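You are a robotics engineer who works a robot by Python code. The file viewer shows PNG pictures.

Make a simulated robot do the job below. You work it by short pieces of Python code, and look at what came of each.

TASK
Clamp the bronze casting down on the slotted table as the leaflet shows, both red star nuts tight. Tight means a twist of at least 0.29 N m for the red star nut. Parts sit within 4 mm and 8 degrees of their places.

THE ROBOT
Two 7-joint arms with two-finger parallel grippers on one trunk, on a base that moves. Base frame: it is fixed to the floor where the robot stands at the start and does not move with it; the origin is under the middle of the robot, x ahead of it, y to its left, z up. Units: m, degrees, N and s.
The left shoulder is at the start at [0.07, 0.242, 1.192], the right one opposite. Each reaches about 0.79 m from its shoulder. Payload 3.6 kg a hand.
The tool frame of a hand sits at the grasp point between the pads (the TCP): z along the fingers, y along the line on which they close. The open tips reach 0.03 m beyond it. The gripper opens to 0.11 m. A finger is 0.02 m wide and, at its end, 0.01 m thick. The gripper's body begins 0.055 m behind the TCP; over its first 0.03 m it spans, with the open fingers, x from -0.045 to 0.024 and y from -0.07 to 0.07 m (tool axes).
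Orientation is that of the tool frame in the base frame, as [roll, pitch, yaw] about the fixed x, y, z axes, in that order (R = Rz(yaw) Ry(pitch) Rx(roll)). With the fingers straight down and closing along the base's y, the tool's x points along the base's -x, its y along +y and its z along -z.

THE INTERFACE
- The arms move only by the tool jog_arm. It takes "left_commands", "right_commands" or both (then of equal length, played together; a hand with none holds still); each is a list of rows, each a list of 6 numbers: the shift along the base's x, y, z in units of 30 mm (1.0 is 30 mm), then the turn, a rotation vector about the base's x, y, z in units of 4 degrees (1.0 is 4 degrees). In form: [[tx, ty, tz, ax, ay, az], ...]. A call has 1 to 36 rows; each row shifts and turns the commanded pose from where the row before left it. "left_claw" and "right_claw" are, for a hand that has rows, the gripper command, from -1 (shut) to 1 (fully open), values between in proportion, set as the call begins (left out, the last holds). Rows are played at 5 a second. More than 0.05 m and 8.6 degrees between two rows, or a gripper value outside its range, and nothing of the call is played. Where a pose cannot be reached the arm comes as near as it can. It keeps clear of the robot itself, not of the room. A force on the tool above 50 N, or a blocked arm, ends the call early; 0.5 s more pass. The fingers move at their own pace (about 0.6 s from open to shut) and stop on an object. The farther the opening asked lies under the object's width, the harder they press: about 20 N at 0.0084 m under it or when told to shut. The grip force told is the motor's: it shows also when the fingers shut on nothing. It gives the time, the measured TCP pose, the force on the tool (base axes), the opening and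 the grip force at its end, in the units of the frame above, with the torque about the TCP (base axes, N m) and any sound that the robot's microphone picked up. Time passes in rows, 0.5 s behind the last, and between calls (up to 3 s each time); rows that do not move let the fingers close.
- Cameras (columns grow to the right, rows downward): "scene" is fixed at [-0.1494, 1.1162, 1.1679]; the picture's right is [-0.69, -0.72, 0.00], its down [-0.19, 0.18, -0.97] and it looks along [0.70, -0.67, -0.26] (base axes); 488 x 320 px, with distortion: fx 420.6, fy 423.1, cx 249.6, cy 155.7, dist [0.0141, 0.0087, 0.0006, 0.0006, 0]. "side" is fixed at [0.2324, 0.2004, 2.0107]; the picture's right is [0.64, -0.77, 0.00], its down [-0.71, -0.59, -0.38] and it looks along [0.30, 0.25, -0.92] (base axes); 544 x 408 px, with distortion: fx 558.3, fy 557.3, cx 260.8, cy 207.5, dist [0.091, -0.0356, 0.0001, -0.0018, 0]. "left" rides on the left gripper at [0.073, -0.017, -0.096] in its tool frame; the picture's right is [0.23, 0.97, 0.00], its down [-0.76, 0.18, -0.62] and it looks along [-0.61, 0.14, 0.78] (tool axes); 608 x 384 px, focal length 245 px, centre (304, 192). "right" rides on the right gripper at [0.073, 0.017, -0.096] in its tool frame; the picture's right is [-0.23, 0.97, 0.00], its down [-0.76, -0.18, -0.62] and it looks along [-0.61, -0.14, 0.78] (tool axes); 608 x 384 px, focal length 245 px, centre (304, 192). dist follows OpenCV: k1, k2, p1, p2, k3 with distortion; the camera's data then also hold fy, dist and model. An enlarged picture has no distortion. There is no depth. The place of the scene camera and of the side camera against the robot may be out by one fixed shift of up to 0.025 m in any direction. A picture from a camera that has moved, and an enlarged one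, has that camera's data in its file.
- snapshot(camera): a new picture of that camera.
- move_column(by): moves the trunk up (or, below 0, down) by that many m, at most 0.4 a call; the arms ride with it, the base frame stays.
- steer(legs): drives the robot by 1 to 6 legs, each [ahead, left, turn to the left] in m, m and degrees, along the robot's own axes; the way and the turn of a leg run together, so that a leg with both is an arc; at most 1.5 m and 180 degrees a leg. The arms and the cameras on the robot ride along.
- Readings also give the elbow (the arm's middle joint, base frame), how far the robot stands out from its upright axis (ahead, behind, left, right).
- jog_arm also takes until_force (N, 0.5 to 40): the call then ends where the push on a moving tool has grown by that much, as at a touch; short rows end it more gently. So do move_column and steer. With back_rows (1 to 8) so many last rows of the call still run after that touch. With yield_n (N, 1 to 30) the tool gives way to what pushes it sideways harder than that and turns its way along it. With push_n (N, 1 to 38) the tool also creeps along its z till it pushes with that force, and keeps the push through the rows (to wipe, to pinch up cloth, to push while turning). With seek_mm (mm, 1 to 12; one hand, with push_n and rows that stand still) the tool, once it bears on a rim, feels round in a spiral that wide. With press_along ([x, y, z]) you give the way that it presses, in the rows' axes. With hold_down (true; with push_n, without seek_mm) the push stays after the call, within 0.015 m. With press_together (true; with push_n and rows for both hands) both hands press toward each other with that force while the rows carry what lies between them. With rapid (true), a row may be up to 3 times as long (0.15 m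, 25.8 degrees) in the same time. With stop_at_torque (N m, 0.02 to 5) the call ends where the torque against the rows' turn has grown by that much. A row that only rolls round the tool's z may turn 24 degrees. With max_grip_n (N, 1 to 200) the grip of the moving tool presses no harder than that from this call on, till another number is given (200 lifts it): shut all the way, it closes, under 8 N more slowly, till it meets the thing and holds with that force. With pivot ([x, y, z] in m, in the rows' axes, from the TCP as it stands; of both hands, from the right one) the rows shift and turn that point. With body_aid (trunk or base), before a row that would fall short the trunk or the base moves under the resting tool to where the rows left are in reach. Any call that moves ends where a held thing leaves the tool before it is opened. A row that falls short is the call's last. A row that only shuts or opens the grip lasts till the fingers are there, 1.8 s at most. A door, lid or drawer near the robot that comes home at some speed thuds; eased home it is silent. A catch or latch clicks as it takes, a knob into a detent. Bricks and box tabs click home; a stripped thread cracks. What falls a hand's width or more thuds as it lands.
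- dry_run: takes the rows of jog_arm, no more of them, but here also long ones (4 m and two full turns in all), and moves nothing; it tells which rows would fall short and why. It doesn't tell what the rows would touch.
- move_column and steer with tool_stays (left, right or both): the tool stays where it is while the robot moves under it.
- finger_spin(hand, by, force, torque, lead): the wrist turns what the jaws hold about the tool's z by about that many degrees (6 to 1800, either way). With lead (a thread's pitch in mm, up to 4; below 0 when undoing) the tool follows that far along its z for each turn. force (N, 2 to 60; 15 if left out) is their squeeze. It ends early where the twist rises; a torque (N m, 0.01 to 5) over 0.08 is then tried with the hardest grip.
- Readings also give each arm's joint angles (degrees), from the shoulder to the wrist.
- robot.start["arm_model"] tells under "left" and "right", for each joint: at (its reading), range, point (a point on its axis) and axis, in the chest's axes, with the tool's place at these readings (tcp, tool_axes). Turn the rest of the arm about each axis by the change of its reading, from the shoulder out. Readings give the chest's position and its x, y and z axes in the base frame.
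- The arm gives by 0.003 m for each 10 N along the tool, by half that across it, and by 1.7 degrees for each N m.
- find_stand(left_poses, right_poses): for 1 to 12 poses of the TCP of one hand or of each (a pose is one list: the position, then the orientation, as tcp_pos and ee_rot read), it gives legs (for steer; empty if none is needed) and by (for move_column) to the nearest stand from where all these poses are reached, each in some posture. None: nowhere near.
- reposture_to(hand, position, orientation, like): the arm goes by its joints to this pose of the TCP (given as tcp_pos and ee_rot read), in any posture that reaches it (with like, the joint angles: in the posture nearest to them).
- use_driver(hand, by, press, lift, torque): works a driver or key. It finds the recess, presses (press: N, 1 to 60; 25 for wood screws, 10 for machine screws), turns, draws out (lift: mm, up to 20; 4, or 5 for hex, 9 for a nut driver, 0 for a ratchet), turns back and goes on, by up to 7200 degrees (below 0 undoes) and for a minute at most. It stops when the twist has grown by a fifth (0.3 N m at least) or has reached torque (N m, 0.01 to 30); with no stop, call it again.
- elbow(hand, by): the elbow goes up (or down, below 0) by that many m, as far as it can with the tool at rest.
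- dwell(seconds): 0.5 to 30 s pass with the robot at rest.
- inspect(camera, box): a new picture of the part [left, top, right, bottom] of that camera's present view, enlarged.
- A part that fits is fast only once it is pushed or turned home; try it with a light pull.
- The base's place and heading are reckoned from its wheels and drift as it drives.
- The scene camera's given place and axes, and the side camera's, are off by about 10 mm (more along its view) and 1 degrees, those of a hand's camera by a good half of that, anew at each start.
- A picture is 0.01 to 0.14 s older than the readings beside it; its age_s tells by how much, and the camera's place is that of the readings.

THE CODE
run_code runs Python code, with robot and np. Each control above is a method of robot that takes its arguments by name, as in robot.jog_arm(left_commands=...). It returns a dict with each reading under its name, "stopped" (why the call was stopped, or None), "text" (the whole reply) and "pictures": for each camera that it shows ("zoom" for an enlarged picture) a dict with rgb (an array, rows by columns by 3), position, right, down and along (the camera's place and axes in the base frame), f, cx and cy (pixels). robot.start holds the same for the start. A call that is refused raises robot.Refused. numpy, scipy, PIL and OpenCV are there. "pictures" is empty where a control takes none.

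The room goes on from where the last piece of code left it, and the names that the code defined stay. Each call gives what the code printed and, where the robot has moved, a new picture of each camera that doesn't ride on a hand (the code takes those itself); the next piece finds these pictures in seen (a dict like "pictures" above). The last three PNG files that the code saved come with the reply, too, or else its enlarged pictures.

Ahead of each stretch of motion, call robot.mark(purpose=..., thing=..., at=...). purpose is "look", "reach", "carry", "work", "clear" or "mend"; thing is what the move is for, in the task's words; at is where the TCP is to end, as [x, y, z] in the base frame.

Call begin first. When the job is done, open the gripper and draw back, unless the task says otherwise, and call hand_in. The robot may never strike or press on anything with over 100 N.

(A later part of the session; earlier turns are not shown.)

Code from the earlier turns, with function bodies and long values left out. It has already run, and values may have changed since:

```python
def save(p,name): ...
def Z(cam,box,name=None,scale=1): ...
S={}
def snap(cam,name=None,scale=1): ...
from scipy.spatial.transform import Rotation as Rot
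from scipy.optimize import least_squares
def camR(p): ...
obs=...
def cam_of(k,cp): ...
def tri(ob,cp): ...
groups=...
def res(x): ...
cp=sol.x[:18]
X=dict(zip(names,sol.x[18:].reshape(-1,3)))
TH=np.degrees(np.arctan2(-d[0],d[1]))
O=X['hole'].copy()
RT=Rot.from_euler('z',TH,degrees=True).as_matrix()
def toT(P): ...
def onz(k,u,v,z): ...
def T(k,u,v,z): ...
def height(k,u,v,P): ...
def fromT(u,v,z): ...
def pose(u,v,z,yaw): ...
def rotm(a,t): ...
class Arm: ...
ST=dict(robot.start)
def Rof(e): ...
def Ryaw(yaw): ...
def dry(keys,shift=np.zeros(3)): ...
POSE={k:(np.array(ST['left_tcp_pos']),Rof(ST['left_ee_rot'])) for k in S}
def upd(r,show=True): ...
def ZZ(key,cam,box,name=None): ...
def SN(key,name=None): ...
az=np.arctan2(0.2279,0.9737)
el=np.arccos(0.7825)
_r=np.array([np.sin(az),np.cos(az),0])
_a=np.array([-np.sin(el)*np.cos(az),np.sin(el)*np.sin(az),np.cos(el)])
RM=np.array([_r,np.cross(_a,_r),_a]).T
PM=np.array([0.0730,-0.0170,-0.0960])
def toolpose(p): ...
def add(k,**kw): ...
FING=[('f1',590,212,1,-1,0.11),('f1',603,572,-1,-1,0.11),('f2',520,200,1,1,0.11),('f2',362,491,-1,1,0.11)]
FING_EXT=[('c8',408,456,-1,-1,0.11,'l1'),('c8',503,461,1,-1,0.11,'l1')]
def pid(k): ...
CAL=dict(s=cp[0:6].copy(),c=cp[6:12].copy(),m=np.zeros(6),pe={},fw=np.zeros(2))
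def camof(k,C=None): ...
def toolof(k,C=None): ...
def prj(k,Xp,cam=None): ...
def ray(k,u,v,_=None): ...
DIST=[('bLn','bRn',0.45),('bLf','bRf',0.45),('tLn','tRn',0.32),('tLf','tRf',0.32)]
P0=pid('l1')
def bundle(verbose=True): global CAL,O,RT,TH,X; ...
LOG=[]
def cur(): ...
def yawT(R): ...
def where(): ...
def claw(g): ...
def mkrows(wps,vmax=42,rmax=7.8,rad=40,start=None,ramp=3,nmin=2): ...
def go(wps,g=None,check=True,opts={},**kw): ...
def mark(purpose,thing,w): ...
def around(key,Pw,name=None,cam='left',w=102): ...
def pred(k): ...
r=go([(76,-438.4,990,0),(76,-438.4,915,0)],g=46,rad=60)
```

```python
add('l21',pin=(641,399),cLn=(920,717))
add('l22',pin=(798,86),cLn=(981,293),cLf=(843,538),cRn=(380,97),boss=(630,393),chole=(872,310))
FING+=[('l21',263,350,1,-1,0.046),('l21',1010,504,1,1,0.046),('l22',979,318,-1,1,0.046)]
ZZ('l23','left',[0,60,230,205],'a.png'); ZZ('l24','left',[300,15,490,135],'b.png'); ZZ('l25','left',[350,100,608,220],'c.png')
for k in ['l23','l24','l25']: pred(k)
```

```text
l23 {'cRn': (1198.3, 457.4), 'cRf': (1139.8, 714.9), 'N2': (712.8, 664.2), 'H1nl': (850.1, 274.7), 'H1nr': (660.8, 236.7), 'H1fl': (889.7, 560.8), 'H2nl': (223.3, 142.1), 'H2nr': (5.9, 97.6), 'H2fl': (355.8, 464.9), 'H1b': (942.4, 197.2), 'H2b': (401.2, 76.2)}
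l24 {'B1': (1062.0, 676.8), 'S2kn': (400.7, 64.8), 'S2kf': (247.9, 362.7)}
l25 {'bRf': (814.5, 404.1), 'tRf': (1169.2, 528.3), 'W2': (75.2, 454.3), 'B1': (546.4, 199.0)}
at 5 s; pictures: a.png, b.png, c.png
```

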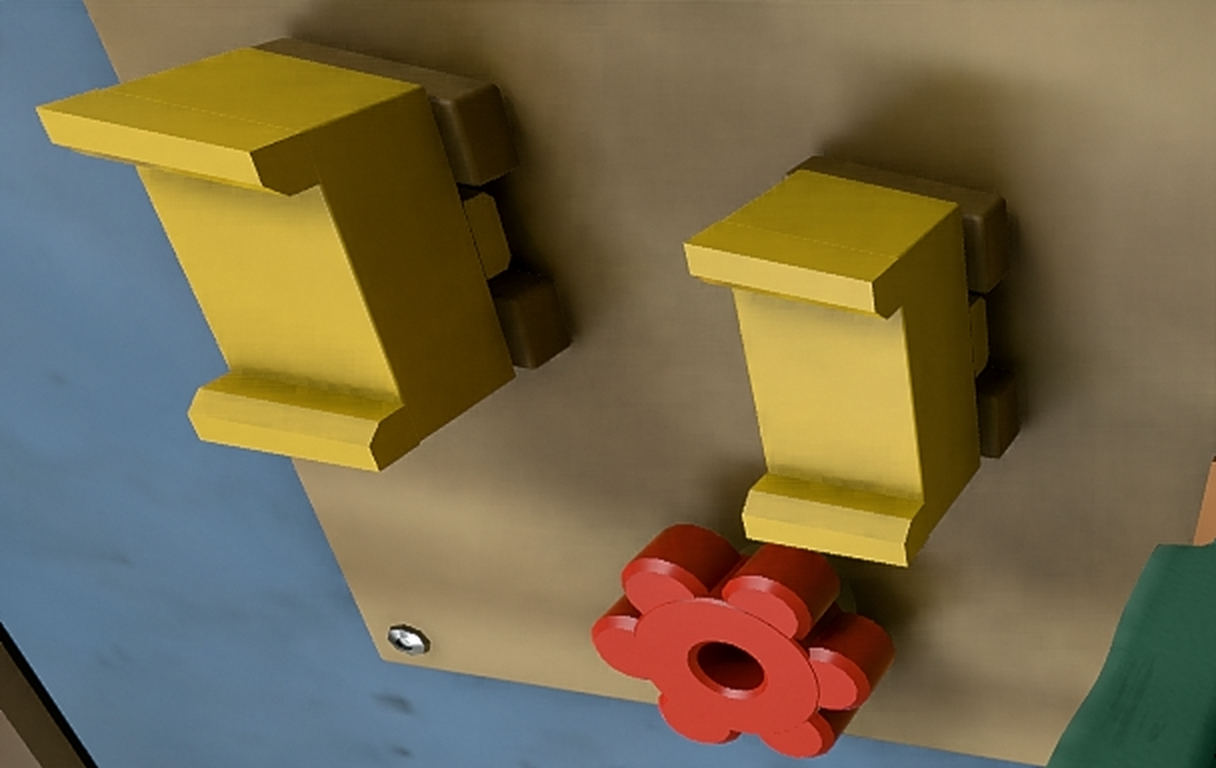

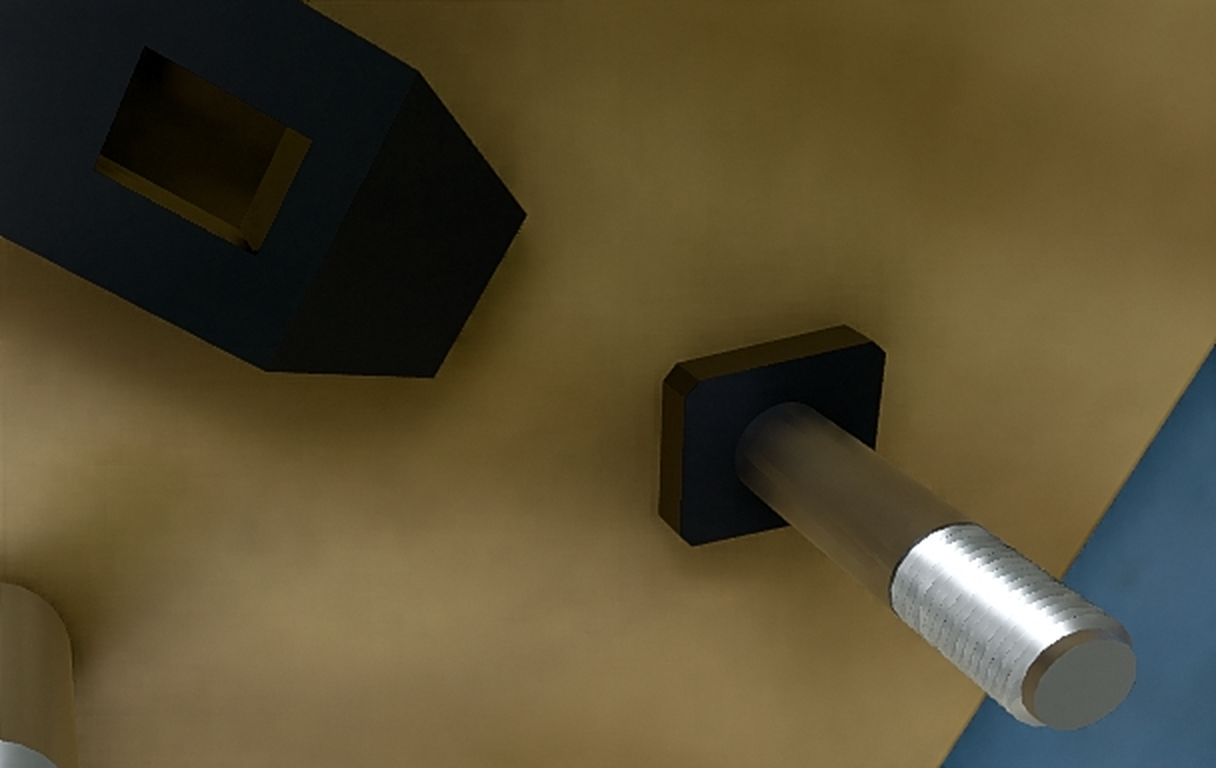

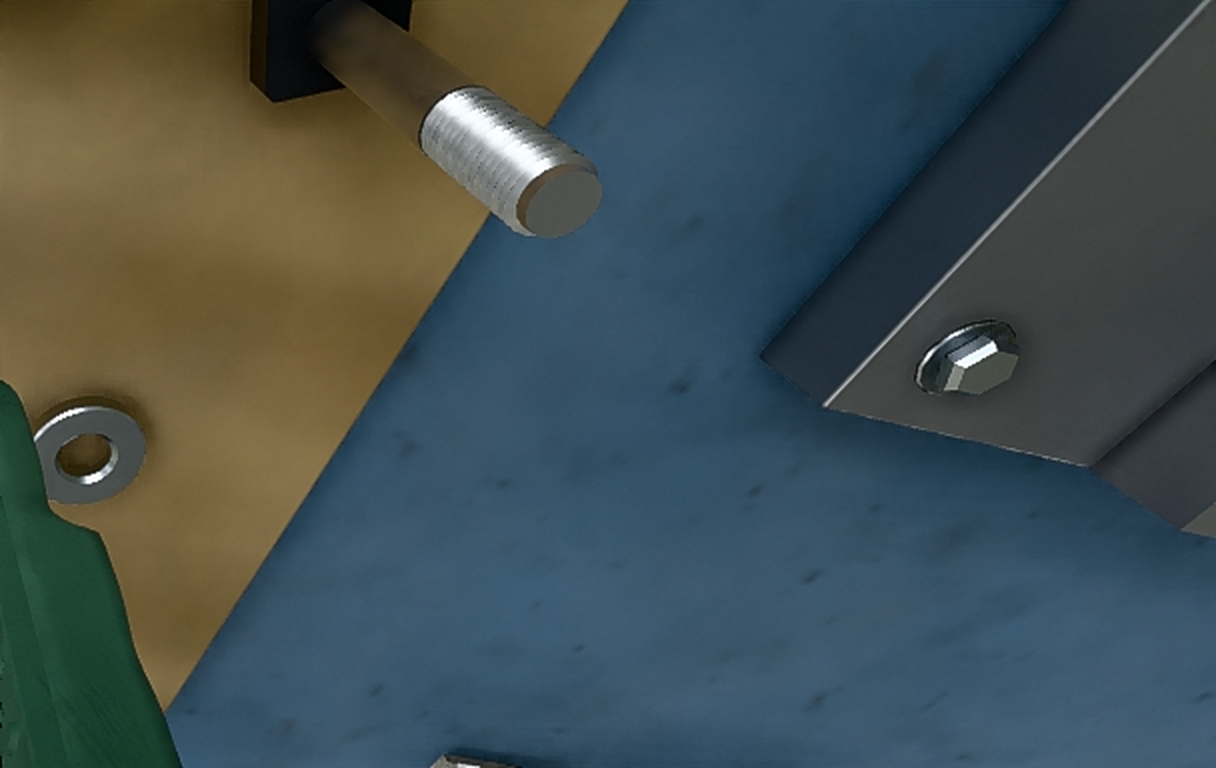

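```python
add('l23',N2=(727,669),H1nl=(872,282),H1nr=(683,243),H1fl=(908,567),H2nl=(250,152),H2nr=(35,107),H2fl=(379,471),H1b=(958,203),H2b=(422,85))
add('l24',B1=(1085,683),S2kn=(418,70),S2kf=(266,372))
add('l25',bRf=(824,406),tRf=(1180,530),W2=(86,457),B1=(562,203))
bundle()
print('true tcp',toT(toolof('l21')[0])*1000, toT(toolpose(S['l21'])[0])*1000)
print('B1 head',[T('l24',u,v,0.8165) for u,v in [(700,379),(870,341),(886,353),(685,398),(681,535),(693,546),(788,525),(876,448)]])
```

```text
cost 66.83805196594685 430 mount [ 0.005   0.003  -0.0005 -0.0071 -0.0054 -0.0033] +- [0.0003 0.0002 0.0004 0.0011 0.0014 0.0014] fw [-0.0002  0.0009] TH 16.6429856013827 hole [0.481  0.6708 0.8389]
[0.29   0.3805 1.214 ] [-2.8412 -1.7407  0.53    0.0211 -0.5618 -0.014 ]
[0.4912 0.4585 1.2136] [-0.0804  0.4464 -0.203   0.8239  0.4701  1.3811]
[0.6127 0.234  1.0097] [ 0.089  -0.4369  0.0265 -0.9089 -0.1636 -0.8232]
bLn [-69.8 224.7 818.7] []
bLf [ 69.3 224.8 818.8] []
bRn [ -69.9 -224.9  818.7] []
bRf [  69.4 -224.7  818.7] []
tLn [-69.8 159.8 838.9] []
tLf [ 69.9 160.  839. ] []
tRn [ -69.8 -160.   838.8] []
tRf [  70.  -159.9  838.9] []
hole [  0.    0.  838.9] []
sLn [ -5.6  54.9 838.9] []
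sLf [  6.5  55.  838.9] []
sRn [ -5.9 -55.1 839. ] []
sRf [  6.4 -54.9 839. ] []
brass [-19.2  30.9 850.6] []
W1 [ -76.  -367.   813.4] []
W2 [ 116.6 -359.3  813.3] []
B1 [  27.8 -354.1  884.7] []
B2 [  -9.9 -528.2  884.6] []
pin [  75.8 -437.7  858.4] []
cLn [ 118.2 -400.8  830.6] []
cLf [ 173.4 -409.   830.5] []
cRn [ 105.  -489.6  830.5] []
cRf [ 160.1 -497.7  830.6] []
boss [ 139.4 -449.5  841.9] []
chole [ 125.  -415.9  830.5] []
scLn [-112.  -313.4  809.7] []
N1 [  27.1 -582.   832.5] []
N2 [ 163.2 -568.8  832.4] []
S2tn [ -13.1 -489.3  824.8] []
S2tf [  16.1 -495.3  824.8] []
S1tn [ -89.  -508.1  824.8] []
S1tf [ -59.6 -512.3  824.7] []
S1kn [ -77.9 -429.3  824.7] []
S1kf [ -48.9 -433.3  824.8] []
S2kn [   2.6 -411.1  824.8] []
S2kf [  31.9 -417.   824.7] []
H1nl [  77.9 -529.3  848.4] []
H1nr [  78.  -551.4  848.5] []
H1fl [ 121.7 -529.   848.6] []
H2nl [  77.9 -599.3  848.2] []
H2nr [  77.8 -621.2  848.5] []
H2fl [ 121.7 -599.2  848.5] []
H1b [  77.9 -529.5  818.6] []
H2b [  77.7 -599.5  818.6] []
true tcp [  74.1906 -439.6879  913.8398] [  74.2304 -439.2438  913.8133]
B1 head [array([  23. , -366.6,  816.5]), array([  15. , -349.7,  816.5]), array([  15.7, -347.3,  816.5]), array([  25.3, -367.3,  816.5]), array([  39.6, -360.2,  816.5]), array([  40.5, -358.1,  816.5]), array([  35.6, -348.1,  816.5]), array([  25.2, -342.6,  816.5])]
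at 5 s; pictures: none, as the robot has not moved
```

```python
def grip(g,n=1,**kw):
    r=robot.jog_arm(left_commands=[[0]*6]*n,left_claw=claw(g),**kw); upd(r); r['at']=where(); return r
r=go([(75.8,-437.3,867,0)],vmax=20,ramp=2)
around('l30',X['pin'],'a.png',w=130); pred('l30')
if np.hypot(r['at'][0]-75.8,r['at'][1]+437.3)<1.5:
    r=grip(0); print(r['text'])
    around('l31',X['pin'],'b.png',w=130); pred('l31')
```

```text
5 rows t 6.9 stop: None | T [  76.1 -439.3  867.9] rot [-0.14  0.   -0.  ] F [0.2, -0.2, -0.4] M [0.0, 0.0, 0.01] gap 0.0459 g 0.1 q [58.8, 36.8, -60.7, 99.6, 101.5, -120.6, 110.5] {"left joints allow a turn about the tool's z of": [290.0, -60.0]}
  cam-derived T [  76.06 -436.96  868.01] [-0.07 -0.    0.01]
l30 {'pin': (611.8, 388.8), 'cLn': (959.2, 674.2), 'chole': (759.3, 701.9)}
t 7.4 stop: None | T [  77.  -439.   868.4] rot [ 0.26  0.   -0.  ] F [-0.8, 0.0, 0.2] M [0.02, -0.02, 0.0] gap 0.0194 g 20.3 q [58.9, 36.8, -60.7, 99.5, 101.7, -120.7, 110.9] {'left_mean force': [-0.09, 0.3, 0.27], 'right_mean force': [-0.08, 0.23, -0.17], "left joints allow a turn about the tool's z of": [290.0, -60.0]}
  cam-derived T [  77.84 -438.01  868.39] [0.2  0.01 0.01]
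time: 7.4
left_tcp_pos: [0.6805, 0.2722, 0.8684]
left_ee_rot: [-180.0, 0.0, -163.1]
left_ft_force: [-0.8, 0.0, 0.2]
left_mean force: [-0.09, 0.3, 0.27]
left_wrist_torque: [0.02, -0.02, 0.0]
left_finger_gap: 0.0194
left_grasp_force: 20.3
left_joint angles: [58.9, 36.8, -60.7, 99.5, 101.7, -120.7, 110.9]
left_elbow: [0.4848, 0.4825, 1.0363]
right_tcp_pos: [0.6152, -0.2517, 1.0802]
right_ee_rot: [-180.0, -0.1, 179.9]
right_ft_force: [0.5, -0.1, -0.3]
right_mean force: [-0.08, 0.23, -0.17]
right_wrist_torque: [0.01, -0.03, 0.04]
right_finger_gap: 0.1099
right_grasp_force: 0.0
right_joint angles: [122.4, 68.7, -103.4, 116.8, -116.6, 115.8, -171.0]
right_elbow: [0.3998, -0.444, 1.2419]
left joints allow a turn about the tool's z of: [290.0, -60.0]
trunk travel left (down, up): [-0.308, 0.455]
robot x, y, heading: [0.2025, 0.0805, -0.2]
stands out: [0.534, 0.325, 0.484, 0.592]
chest position: [0.2516, 0.0788, 1.1946]
chest axes: [[0.99, -0.0002, -0.1413], [0.0002, 1.0, 0.0001], [0.1413, -0.0001, 0.99]]
l31 {'pin': (608.4, 387.3), 'cLn': (950.6, 685.2), 'chole': (747.6, 712.7)}
at 7 s; pictures: scene, side, a.png, b.png
```

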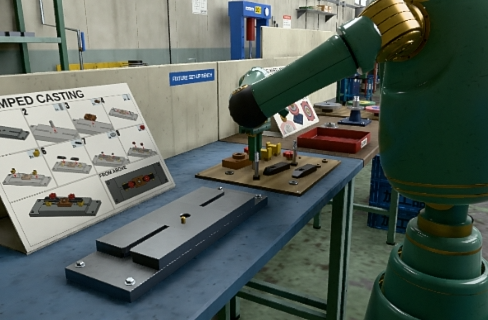

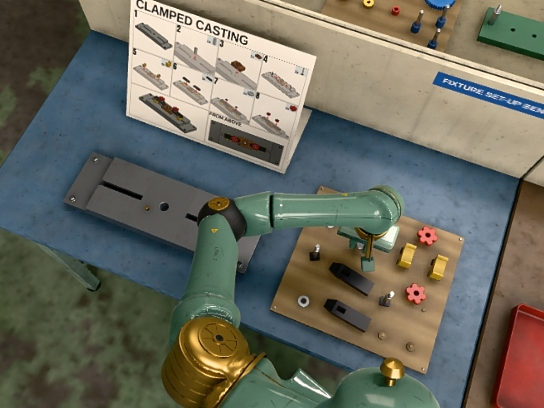

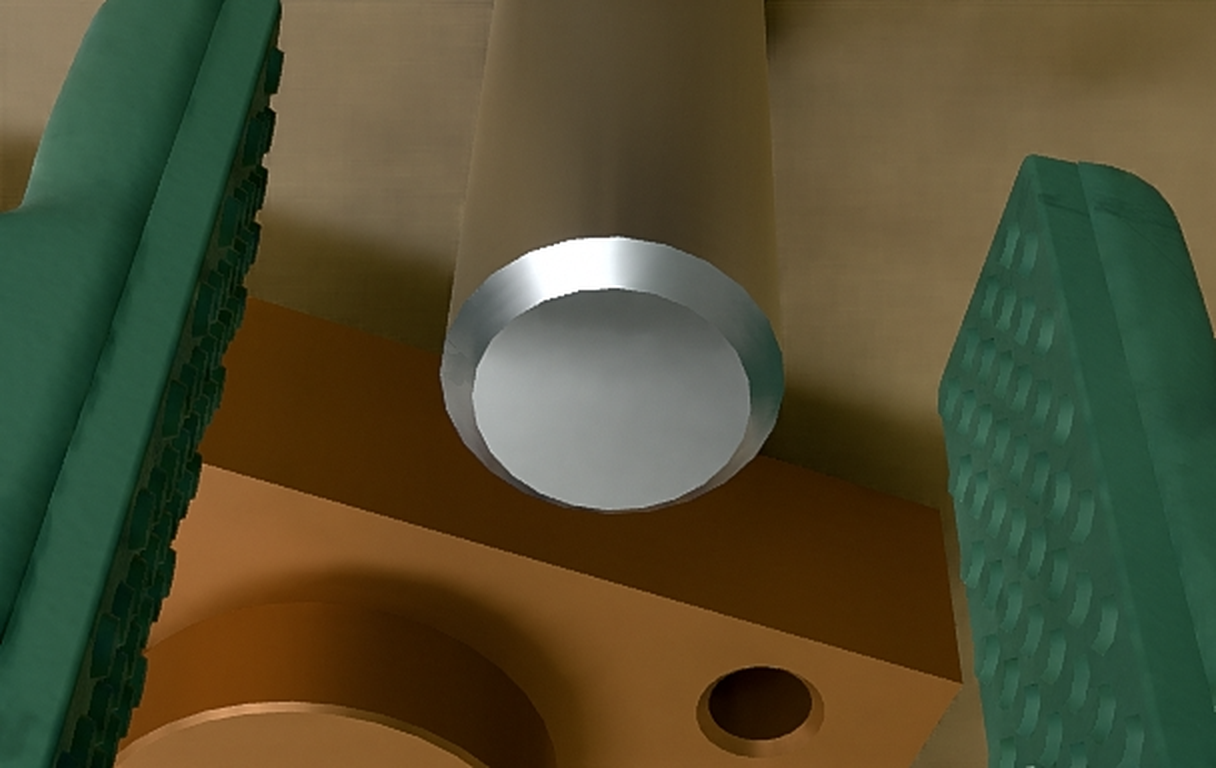

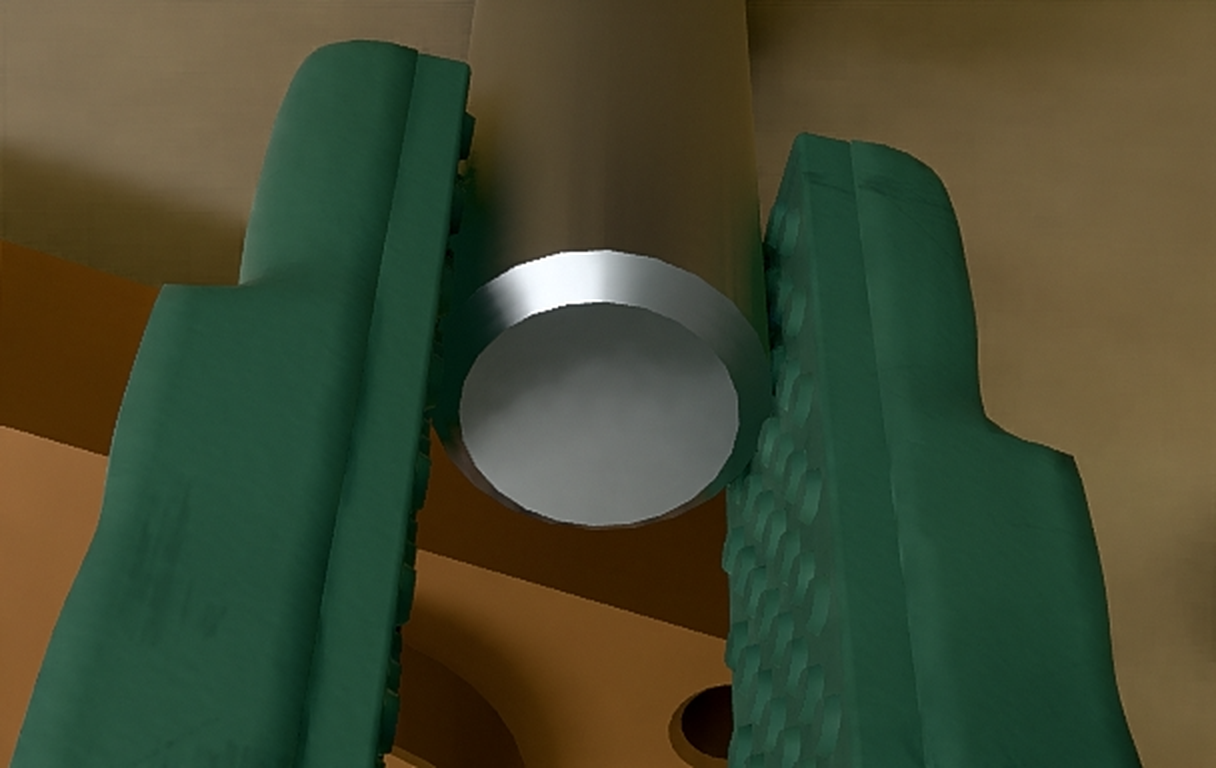

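```python
for k,pts in [('l30',[(697,710),(611.5,399)]),('l31',[(668,729),(599,413.5)])]:
    p=S[k]; print(p['f'],p['cx'],p['cy'],[((u/2-p['cx'])/p['f'],(v/2-p['cy'])/p['f']) for u,v in pts])
def ray_tool(k,u,v):
    p=S[k]; m=CAL['m']; d=Rot.from_rotvec(m[3:]).as_matrix()@RM@np.array([(u/2-p['cx'])/p['f'],(v/2-p['cy'])/p['f'],1]); return PM+m[:3],d/np.linalg.norm(d)
def in_tool(k,u,v,z):
    c,d=ray_tool(k,u,v); return (c+d*(z/1000-c[2])/d[2])*1000
for z in (8,9,10): print(in_tool('l31',599,413.5,z), np.linalg.norm(in_tool('l31',460,413.5,z)-in_tool('l31',738,413.5,z)))
print('pin top dia from l21',np.linalg.norm(onz('l21',534,399,0.8584)-onz('l21',748,399,0.8584)))
print(T('l30',611.5,399,0.8584),T('l30',962,683,0.8305),T('l30',760,710,0.8305))
```

```text
1135.4 354.9 240.6 [(-0.005636779989431017, 0.10075744231107979), (-0.04328870882508365, -0.03619869649462744)]
1147.8 341.4 252.8 [(-0.006447116222338367, 0.09731660568043213), (-0.03650461752918625, -0.0401202300052274)]
[ 1.4919 -0.1166  8.    ] 15.74949383875277
[0.7602 0.0163 9.    ] 15.900160183191355
[ 0.0284  0.1492 10.    ] 16.050826527629933
pin top dia from l21 0.015941923289994307
[  76.6 -437.6  858.4] [ 119.2 -400.3  830.5] [ 125.9 -415.6  830.5]
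at 7 s; pictures: none, as the robot has not moved
```

```python
CMD=np.array([76.1,-437.7,867.8,0.03])
def meas():
    t,R=cur(); a=np.r_[toT(t)*1000,yawT(R)[0]]; b=np.r_[toT(ST['left_tcp_pos'])*1000,yawT(Rof(ST['left_ee_rot']))[0]]
    for x in (a,b): x[3]=(x[3]-CMD[3]+180)%360-180+CMD[3]
    return (a+b)/2
def go(wps,g=None,check=True,opts={},hold=0,**kw):
    global CMD
    rows=mkrows(wps,start=(fromT(*CMD[:3]),Ryaw(CMD[3])),**kw)+[[0]*6]*hold; assert len(rows)<=36,len(rows)
    if check:
        d=robot.dry_run(left_commands=rows)
        if 'every row is in reach' not in d['text']: raise RuntimeError(d['text'])
    a=dict(left_commands=rows,**opts)
    if g is not None: a['left_claw']=claw(g)
    r=robot.jog_arm(**a); print(len(rows),'rows',end=' '); upd(r); CMD=np.array(wps[-1],float); m=meas(); r['at']=m
    print('   meas',m.round(1),'meas-cmd',(m-CMD).round(1))
    if r['stopped'] or np.abs(m-CMD).max()>3: print('   !! short:',r['stopped'])
    return r
def grip(g,n=1,**kw):
    r=robot.jog_arm(left_commands=[[0]*6]*n,left_claw=claw(g),**kw); upd(r); r['at']=m=meas(); print('   meas',m.round(1),'meas-cmd',(m-CMD).round(1)); return r
_ZZ,_SN=ZZ,SN
def ZZ(key,cam,box,name=None):
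    p=_ZZ(key,cam,box,name)
    if cam=='left': p['tp']=(fromT(*CMD[:3]),Ryaw(CMD[3]).as_matrix())
    return p
def SN(key,name=None):
    p=_SN(key,name); p['tp']=(fromT(*CMD[:3]),Ryaw(CMD[3]).as_matrix()); return p
mark('carry','locating pin',(0,0,878))
r=go([(76.1,-437.7,965,0),(0,0,955,0),(0,0,916,0)],rad=[50,35])
SN('l40','a.png'); around('l41',fromT(-5,10,845),'b.png',w=150); around('l42',fromT(0,0,839),'c.png',w=300); pred('l41');pred('l42')
```

```text
17 rows t 9.6 stop: stopped in row 10 (left hand): the held thing left the tool; the commanded pose is now the measured one | T [  39.8 -225.4  960.5] rot [ 0.26 -0.1  -0.1 ] F [0.6, 0.1, -0.1] M [-0.03, 0.0, 0.01] gap 0.0001 g 14.1 q [52.0, 79.4, -47.8, 120.8, 117.7, -110.7, 91.1] {"left joints allow a turn about the tool's z of": [290.0, -80.0], 'heard': 'thud', 'stopped in row 10 (left hand)': 'the held thing left the tool; the commanded pose is now the measured one'}
   meas [  40.3 -225.5  960.     0.2] meas-cmd [  40.3 -225.5   44.     0.2]
   !! short: stopped in row 10 (left hand): the held thing left the tool; the commanded pose is now the measured one
l41 {'hole': (493.7, 388.0), 'sLn': (1068.2, 457.1), 'sLf': (1021.2, 566.6), 'brass': (894.5, 318.0)}
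l42 {'hole': (611.5, 386.0), 'sLn': (899.5, 420.6), 'sLf': (876.0, 475.6), 'sRn': (309.1, 287.1), 'sRf': (308.0, 353.0), 'brass': (812.4, 350.9)}
at 10 s; pictures: scene, side, a.png, b.png, c.png
```

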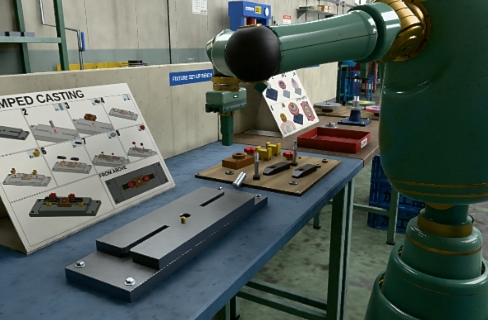

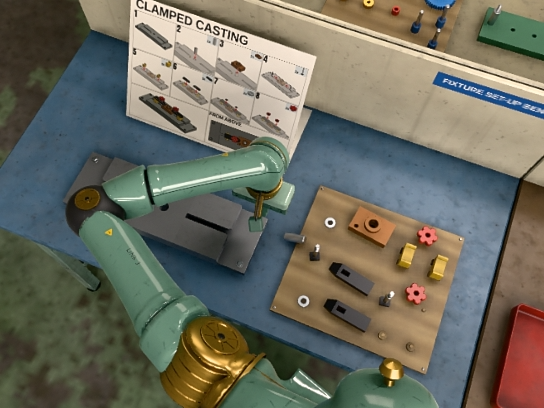

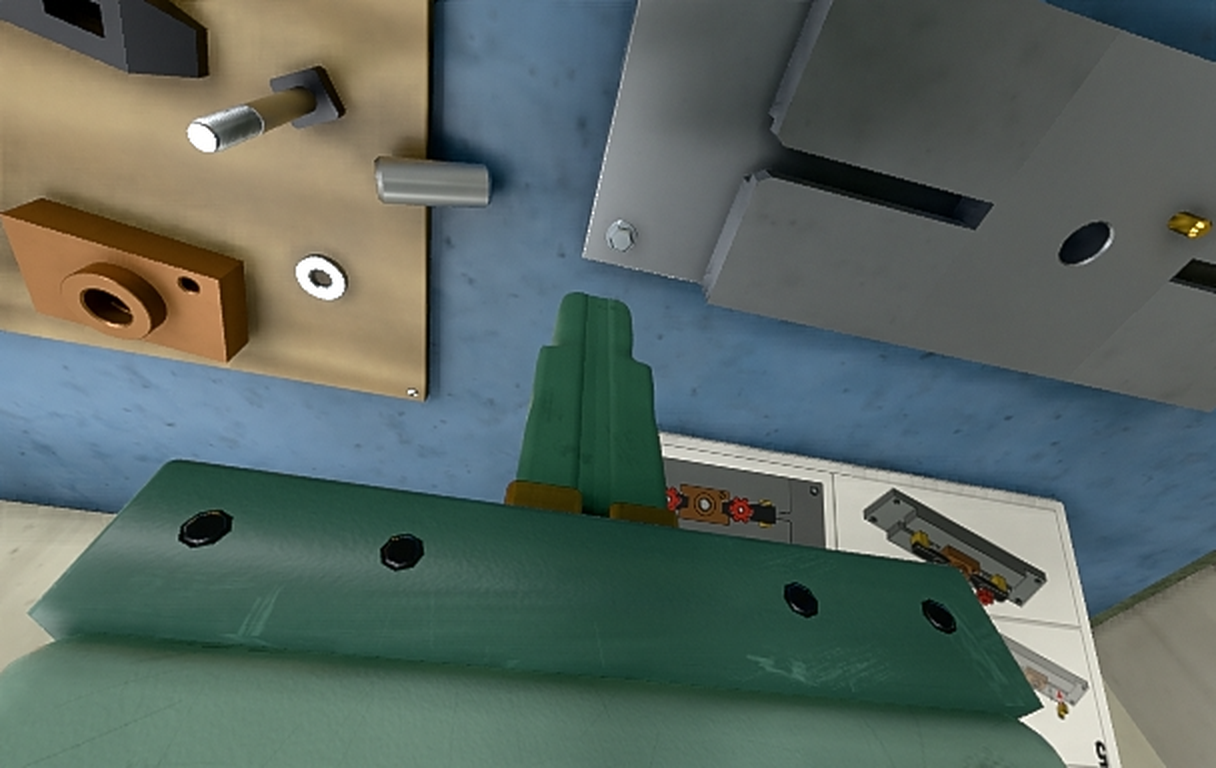

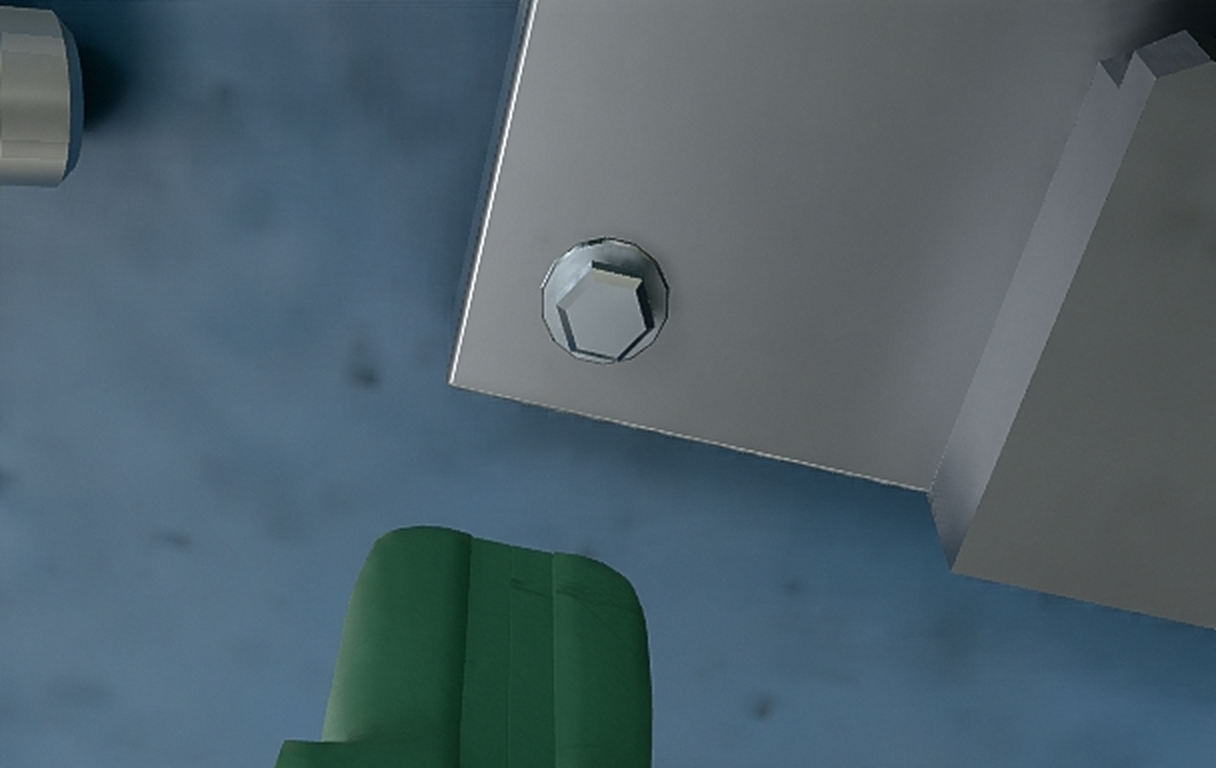

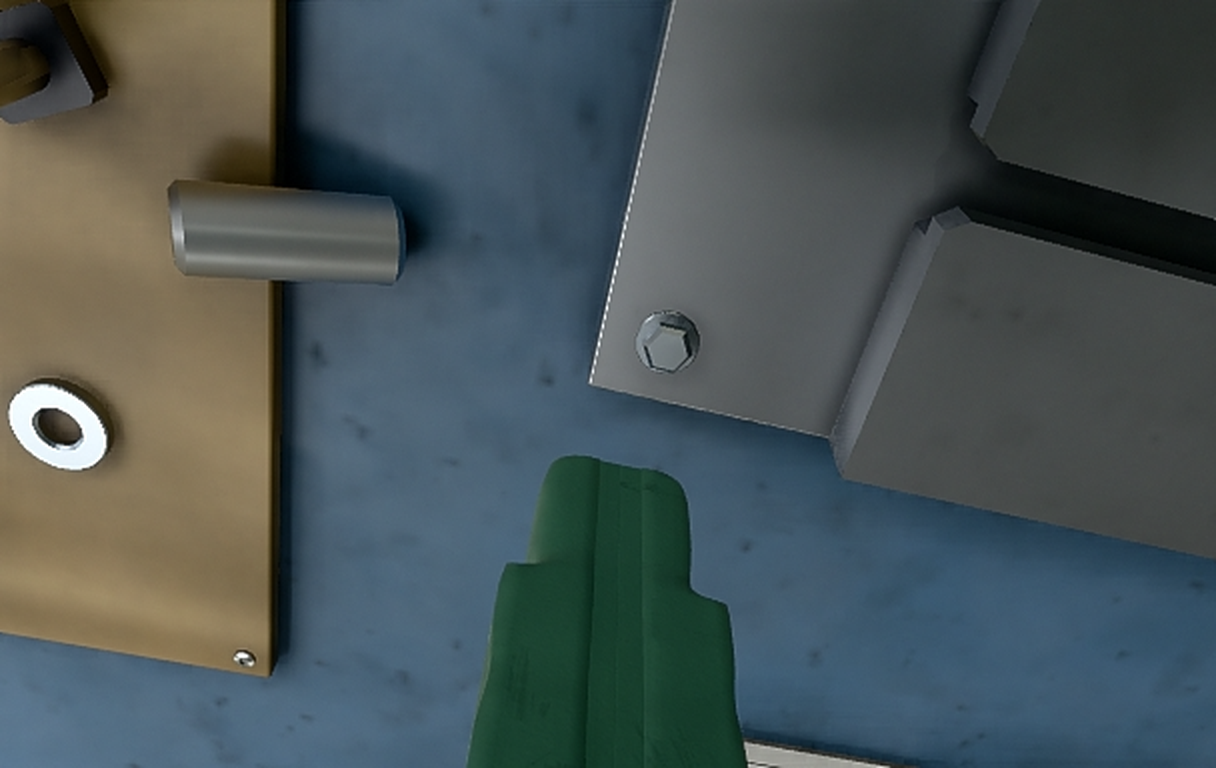

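```python
CMD=np.array([40.3,-225.5,960.0,0.2])
SN('l50'); around('l51',fromT(60,-300,815),'a.png',w=130)
around('c51',fromT(60,-300,830),'b.png',cam='scene',w=82); around('s51',fromT(60,-300,815),'c.png',cam='side',w=92)
pred('c51');pred('s51')
for k in ['l40','l41','l42']: S[k]['tp']=S['l50']['tp']; pred(k)
```

```text
c51 {'bRn': (862.5, 582.6), 'bRf': (271.0, 469.9), 'tRn': (709.5, 587.4), 'tRf': (90.1, 466.4), 'W2': (411.3, 297.8), 'B1': (733.1, 59.2), 'pin': (717.5, 64.8), 'cLn': (493.4, 186.1), 'cLf': (320.5, 149.0), 'cRn': (710.9, 111.7), 'cRf': (542.0, 77.8), 'boss': (518.0, 86.7), 'chole': (500.4, 168.5), 'N2': (659.6, 13.8), 'S2kn': (937.6, 265.6), 'S2kf': (837.6, 242.1), 'H1nl': (873.7, 25.0), 'H1nr': (910.3, 6.8), 'H1fl': (725.6, 4.4), 'H1b': (872.4, 134.2)}
s51 {'bRf': (198.9, 222.5), 'W2': (936.8, 268.9), 'B1': (786.8, 546.0), 'S2kf': (1082.6, 751.8)}
l40 {'bRf': (585.1, 256.5), 'tLf': (1209.8, 411.2), 'tRf': (709.6, 302.8), 'hole': (1086.8, 244.0), 'sLn': (1191.7, 258.5), 'sLf': (1168.2, 281.2), 'sRn': (995.1, 203.9), 'sRf': (976.2, 230.2), 'brass': (1203.0, 229.5), 'W2': (323.4, 277.9), 'B1': (207.8, 136.4), 'pin': (49.1, 196.4), 'cLn': (220.8, 279.0), 'cLf': (229.1, 362.1), 'cRn': (2.5, 212.5), 'cRf': (38.7, 310.8), 'boss': (110.3, 306.8), 'chole': (191.8, 284.5), 'S2kf': (132.3, 71.8)}
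l41 {'bRf': (458.8, 381.9), 'tRf': (962.2, 569.3)}
l42 {'bRf': (594.0, 382.9), 'tRf': (846.4, 476.9), 'W2': (63.5, 426.4)}
at 10 s; pictures: a.png, b.png, c.png
```

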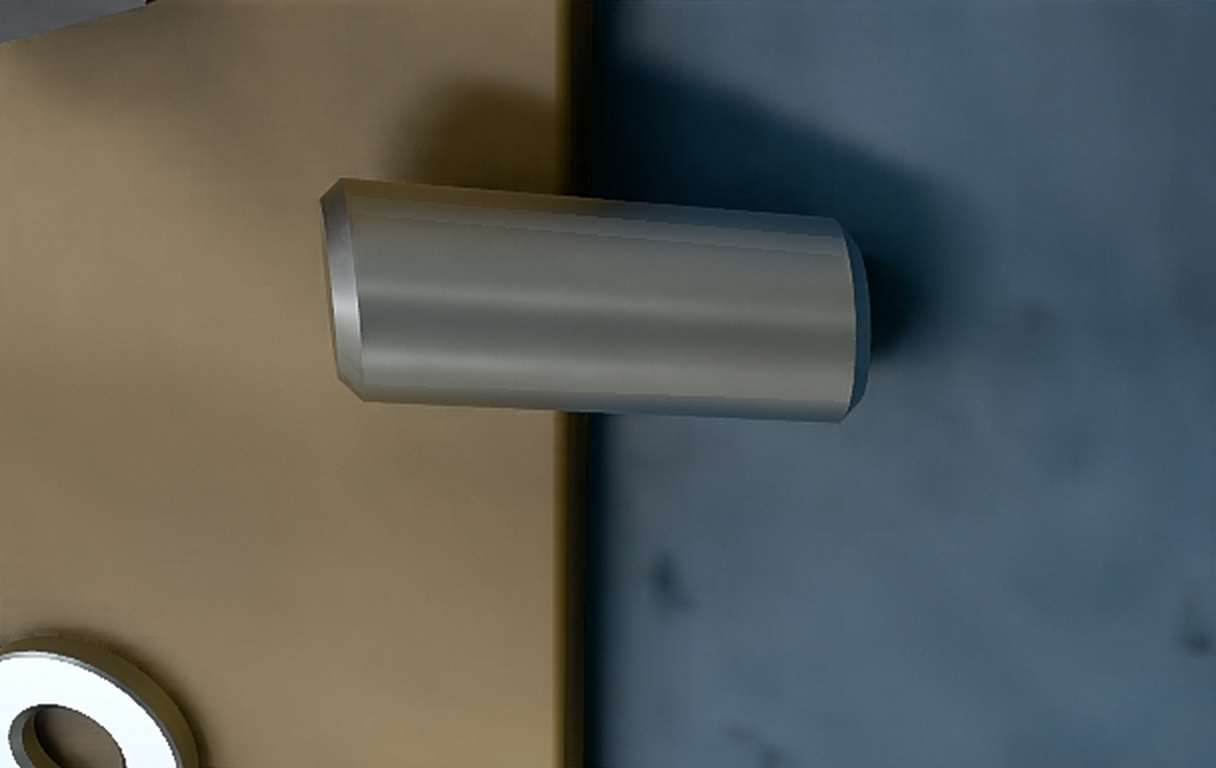

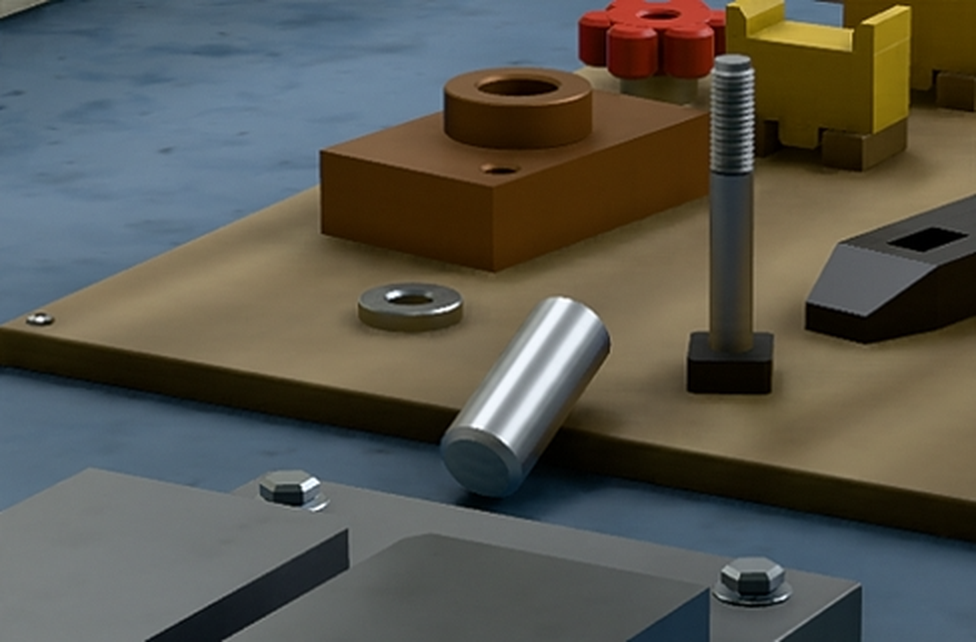

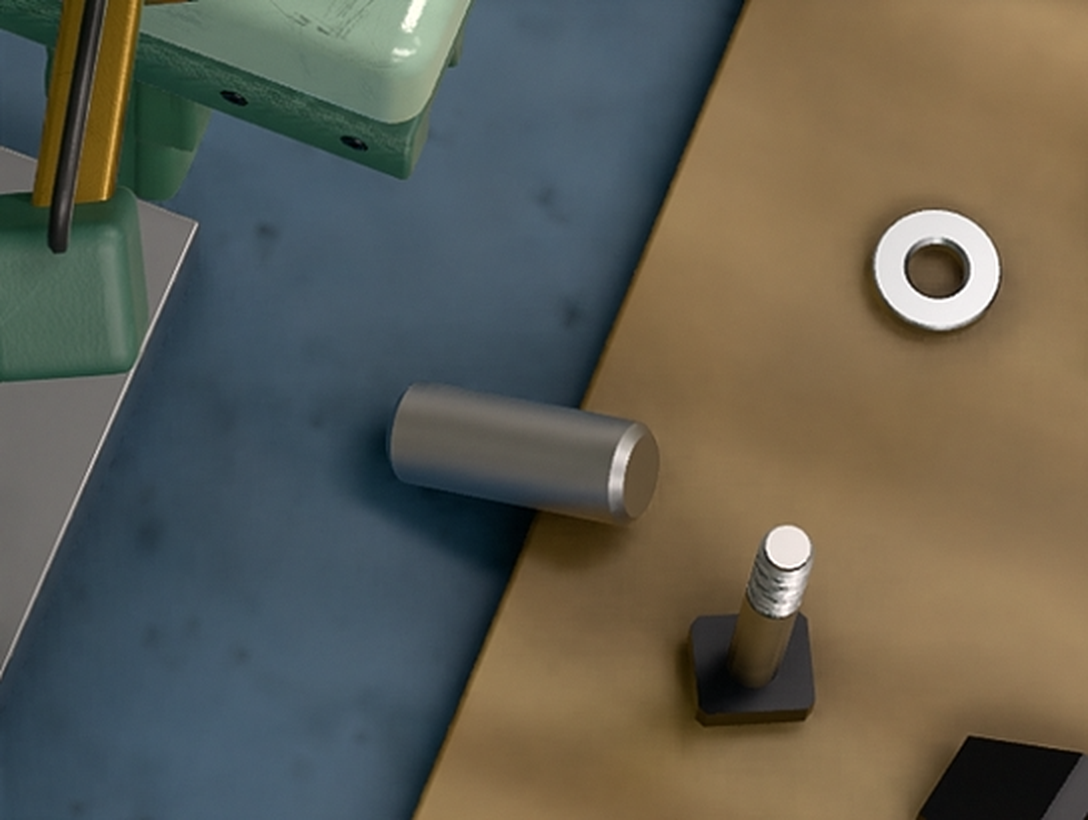

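```python
def loc(items,apply=True,sig=(1.5,1.5,1.0,0.15),tilt=0.04):
    """true tool pose (u,v,z,yaw) from hand-camera points at the present pose"""
    global CMD
    def cam(k,x):
        t=fromT(*x[:3]); R=(Rot.from_rotvec(RT@np.r_[x[4:6],0],degrees=True)*Ryaw(x[3])).as_matrix(); m=CAL['m']
        return t+R@(PM+m[:3]),R@Rot.from_rotvec(m[3:]).as_matrix()@RM,S[k]
    def PP(n): return X[n] if isinstance(n,str) else fromT(*n)
    def res(x): return np.concatenate([(prj(k,PP(n),cam(k,x))-[u,v])/2 for k,n,u,v in items]+[(x[:4]-CMD)/sig,x[4:]/tilt])
    s=least_squares(res,np.r_[CMD,0,0]); x=s.x
    print('loc',x.round(2),'minus cmd',(x[:4]-CMD).round(2),'res',(s.fun[:-6]*2).round(1))
    if apply:
        CMD=x[:4].copy()
        for k in {i[0] for i in items}: S[k]['tp']=(fromT(*x[:3]),(Rot.from_rotvec(RT@np.r_[x[4:6],0],degrees=True)*Ryaw(x[3])).as_matrix())
    return x
loc([('l41','bRf',448,386),('l41','tRf',951,572),('l42','bRf',589,385),('l42','tRf',842,479),('l42','W2',58,428),('l40','hole',1086,243.5),('l40','B1',203,138),('l40','cLf',226,362),('l40','sRn',993,204)])
S['l51']['tp']=S['l40']['tp']
oh=[('l51',353,290),('s51',627.5,471.5),('c51',571,331)]; ol=[('l51',837,320),('s51',410,433),('c51',483,462)]
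Ph,Pl=tri(oh,None),tri(ol,None)
print(toT(Ph)*1000,toT(Pl)*1000,np.linalg.norm(Ph-Pl),[prj(k,Ph)-[u,v] for k,u,v in oh],[prj(k,Pl)-[u,v] for k,u,v in ol])
ph,pl=toT(Ph)*1000,toT(Pl)*1000; a=(pl-ph)/np.linalg.norm(pl-ph); print(a,np.degrees(np.arcsin(-a[2])),np.degrees(np.arctan2(-a[0],a[1])))
print('board edge',T('s51',745,0,0.8085),T('s51',413,820,0.8085))
around('c52',fromT(40,-225,1020),'a.png',cam='scene',w=190); around('s52',fromT(30,-225,1030),'b.png',cam='side',w=140);
```

```text
loc [  39.79 -224.22  959.49    0.16   -0.      0.  ] minus cmd [-0.51  1.28 -0.51 -0.04] res [ 0.1 -0.8  1.1  0.4 -0.4 -0.4 -0.7 -0.5 -0.   0.3 -1.3  1.  -0.1 -0.3  0.6  1.2 -0.3  0.4]
[  50.5142 -319.8928  826.4145] [  48.6404 -277.4807  808.2639] 0.046170816534637255 [array([5.2992, 0.8817]), array([1.8048, 1.2897]), array([-0.1858, -0.9425])] [array([ 4.474 , -2.2216]), array([ 2.3445, -0.1781]), array([-0.3213, -0.6432])]
[-0.0406  0.9186 -0.3931] 23.148643305086697 2.529621211592236
board edge [ 157.7 -305.2  808.5] [ -23.  -305.7  808.5]
at 10 s; pictures: a.png, b.png
```

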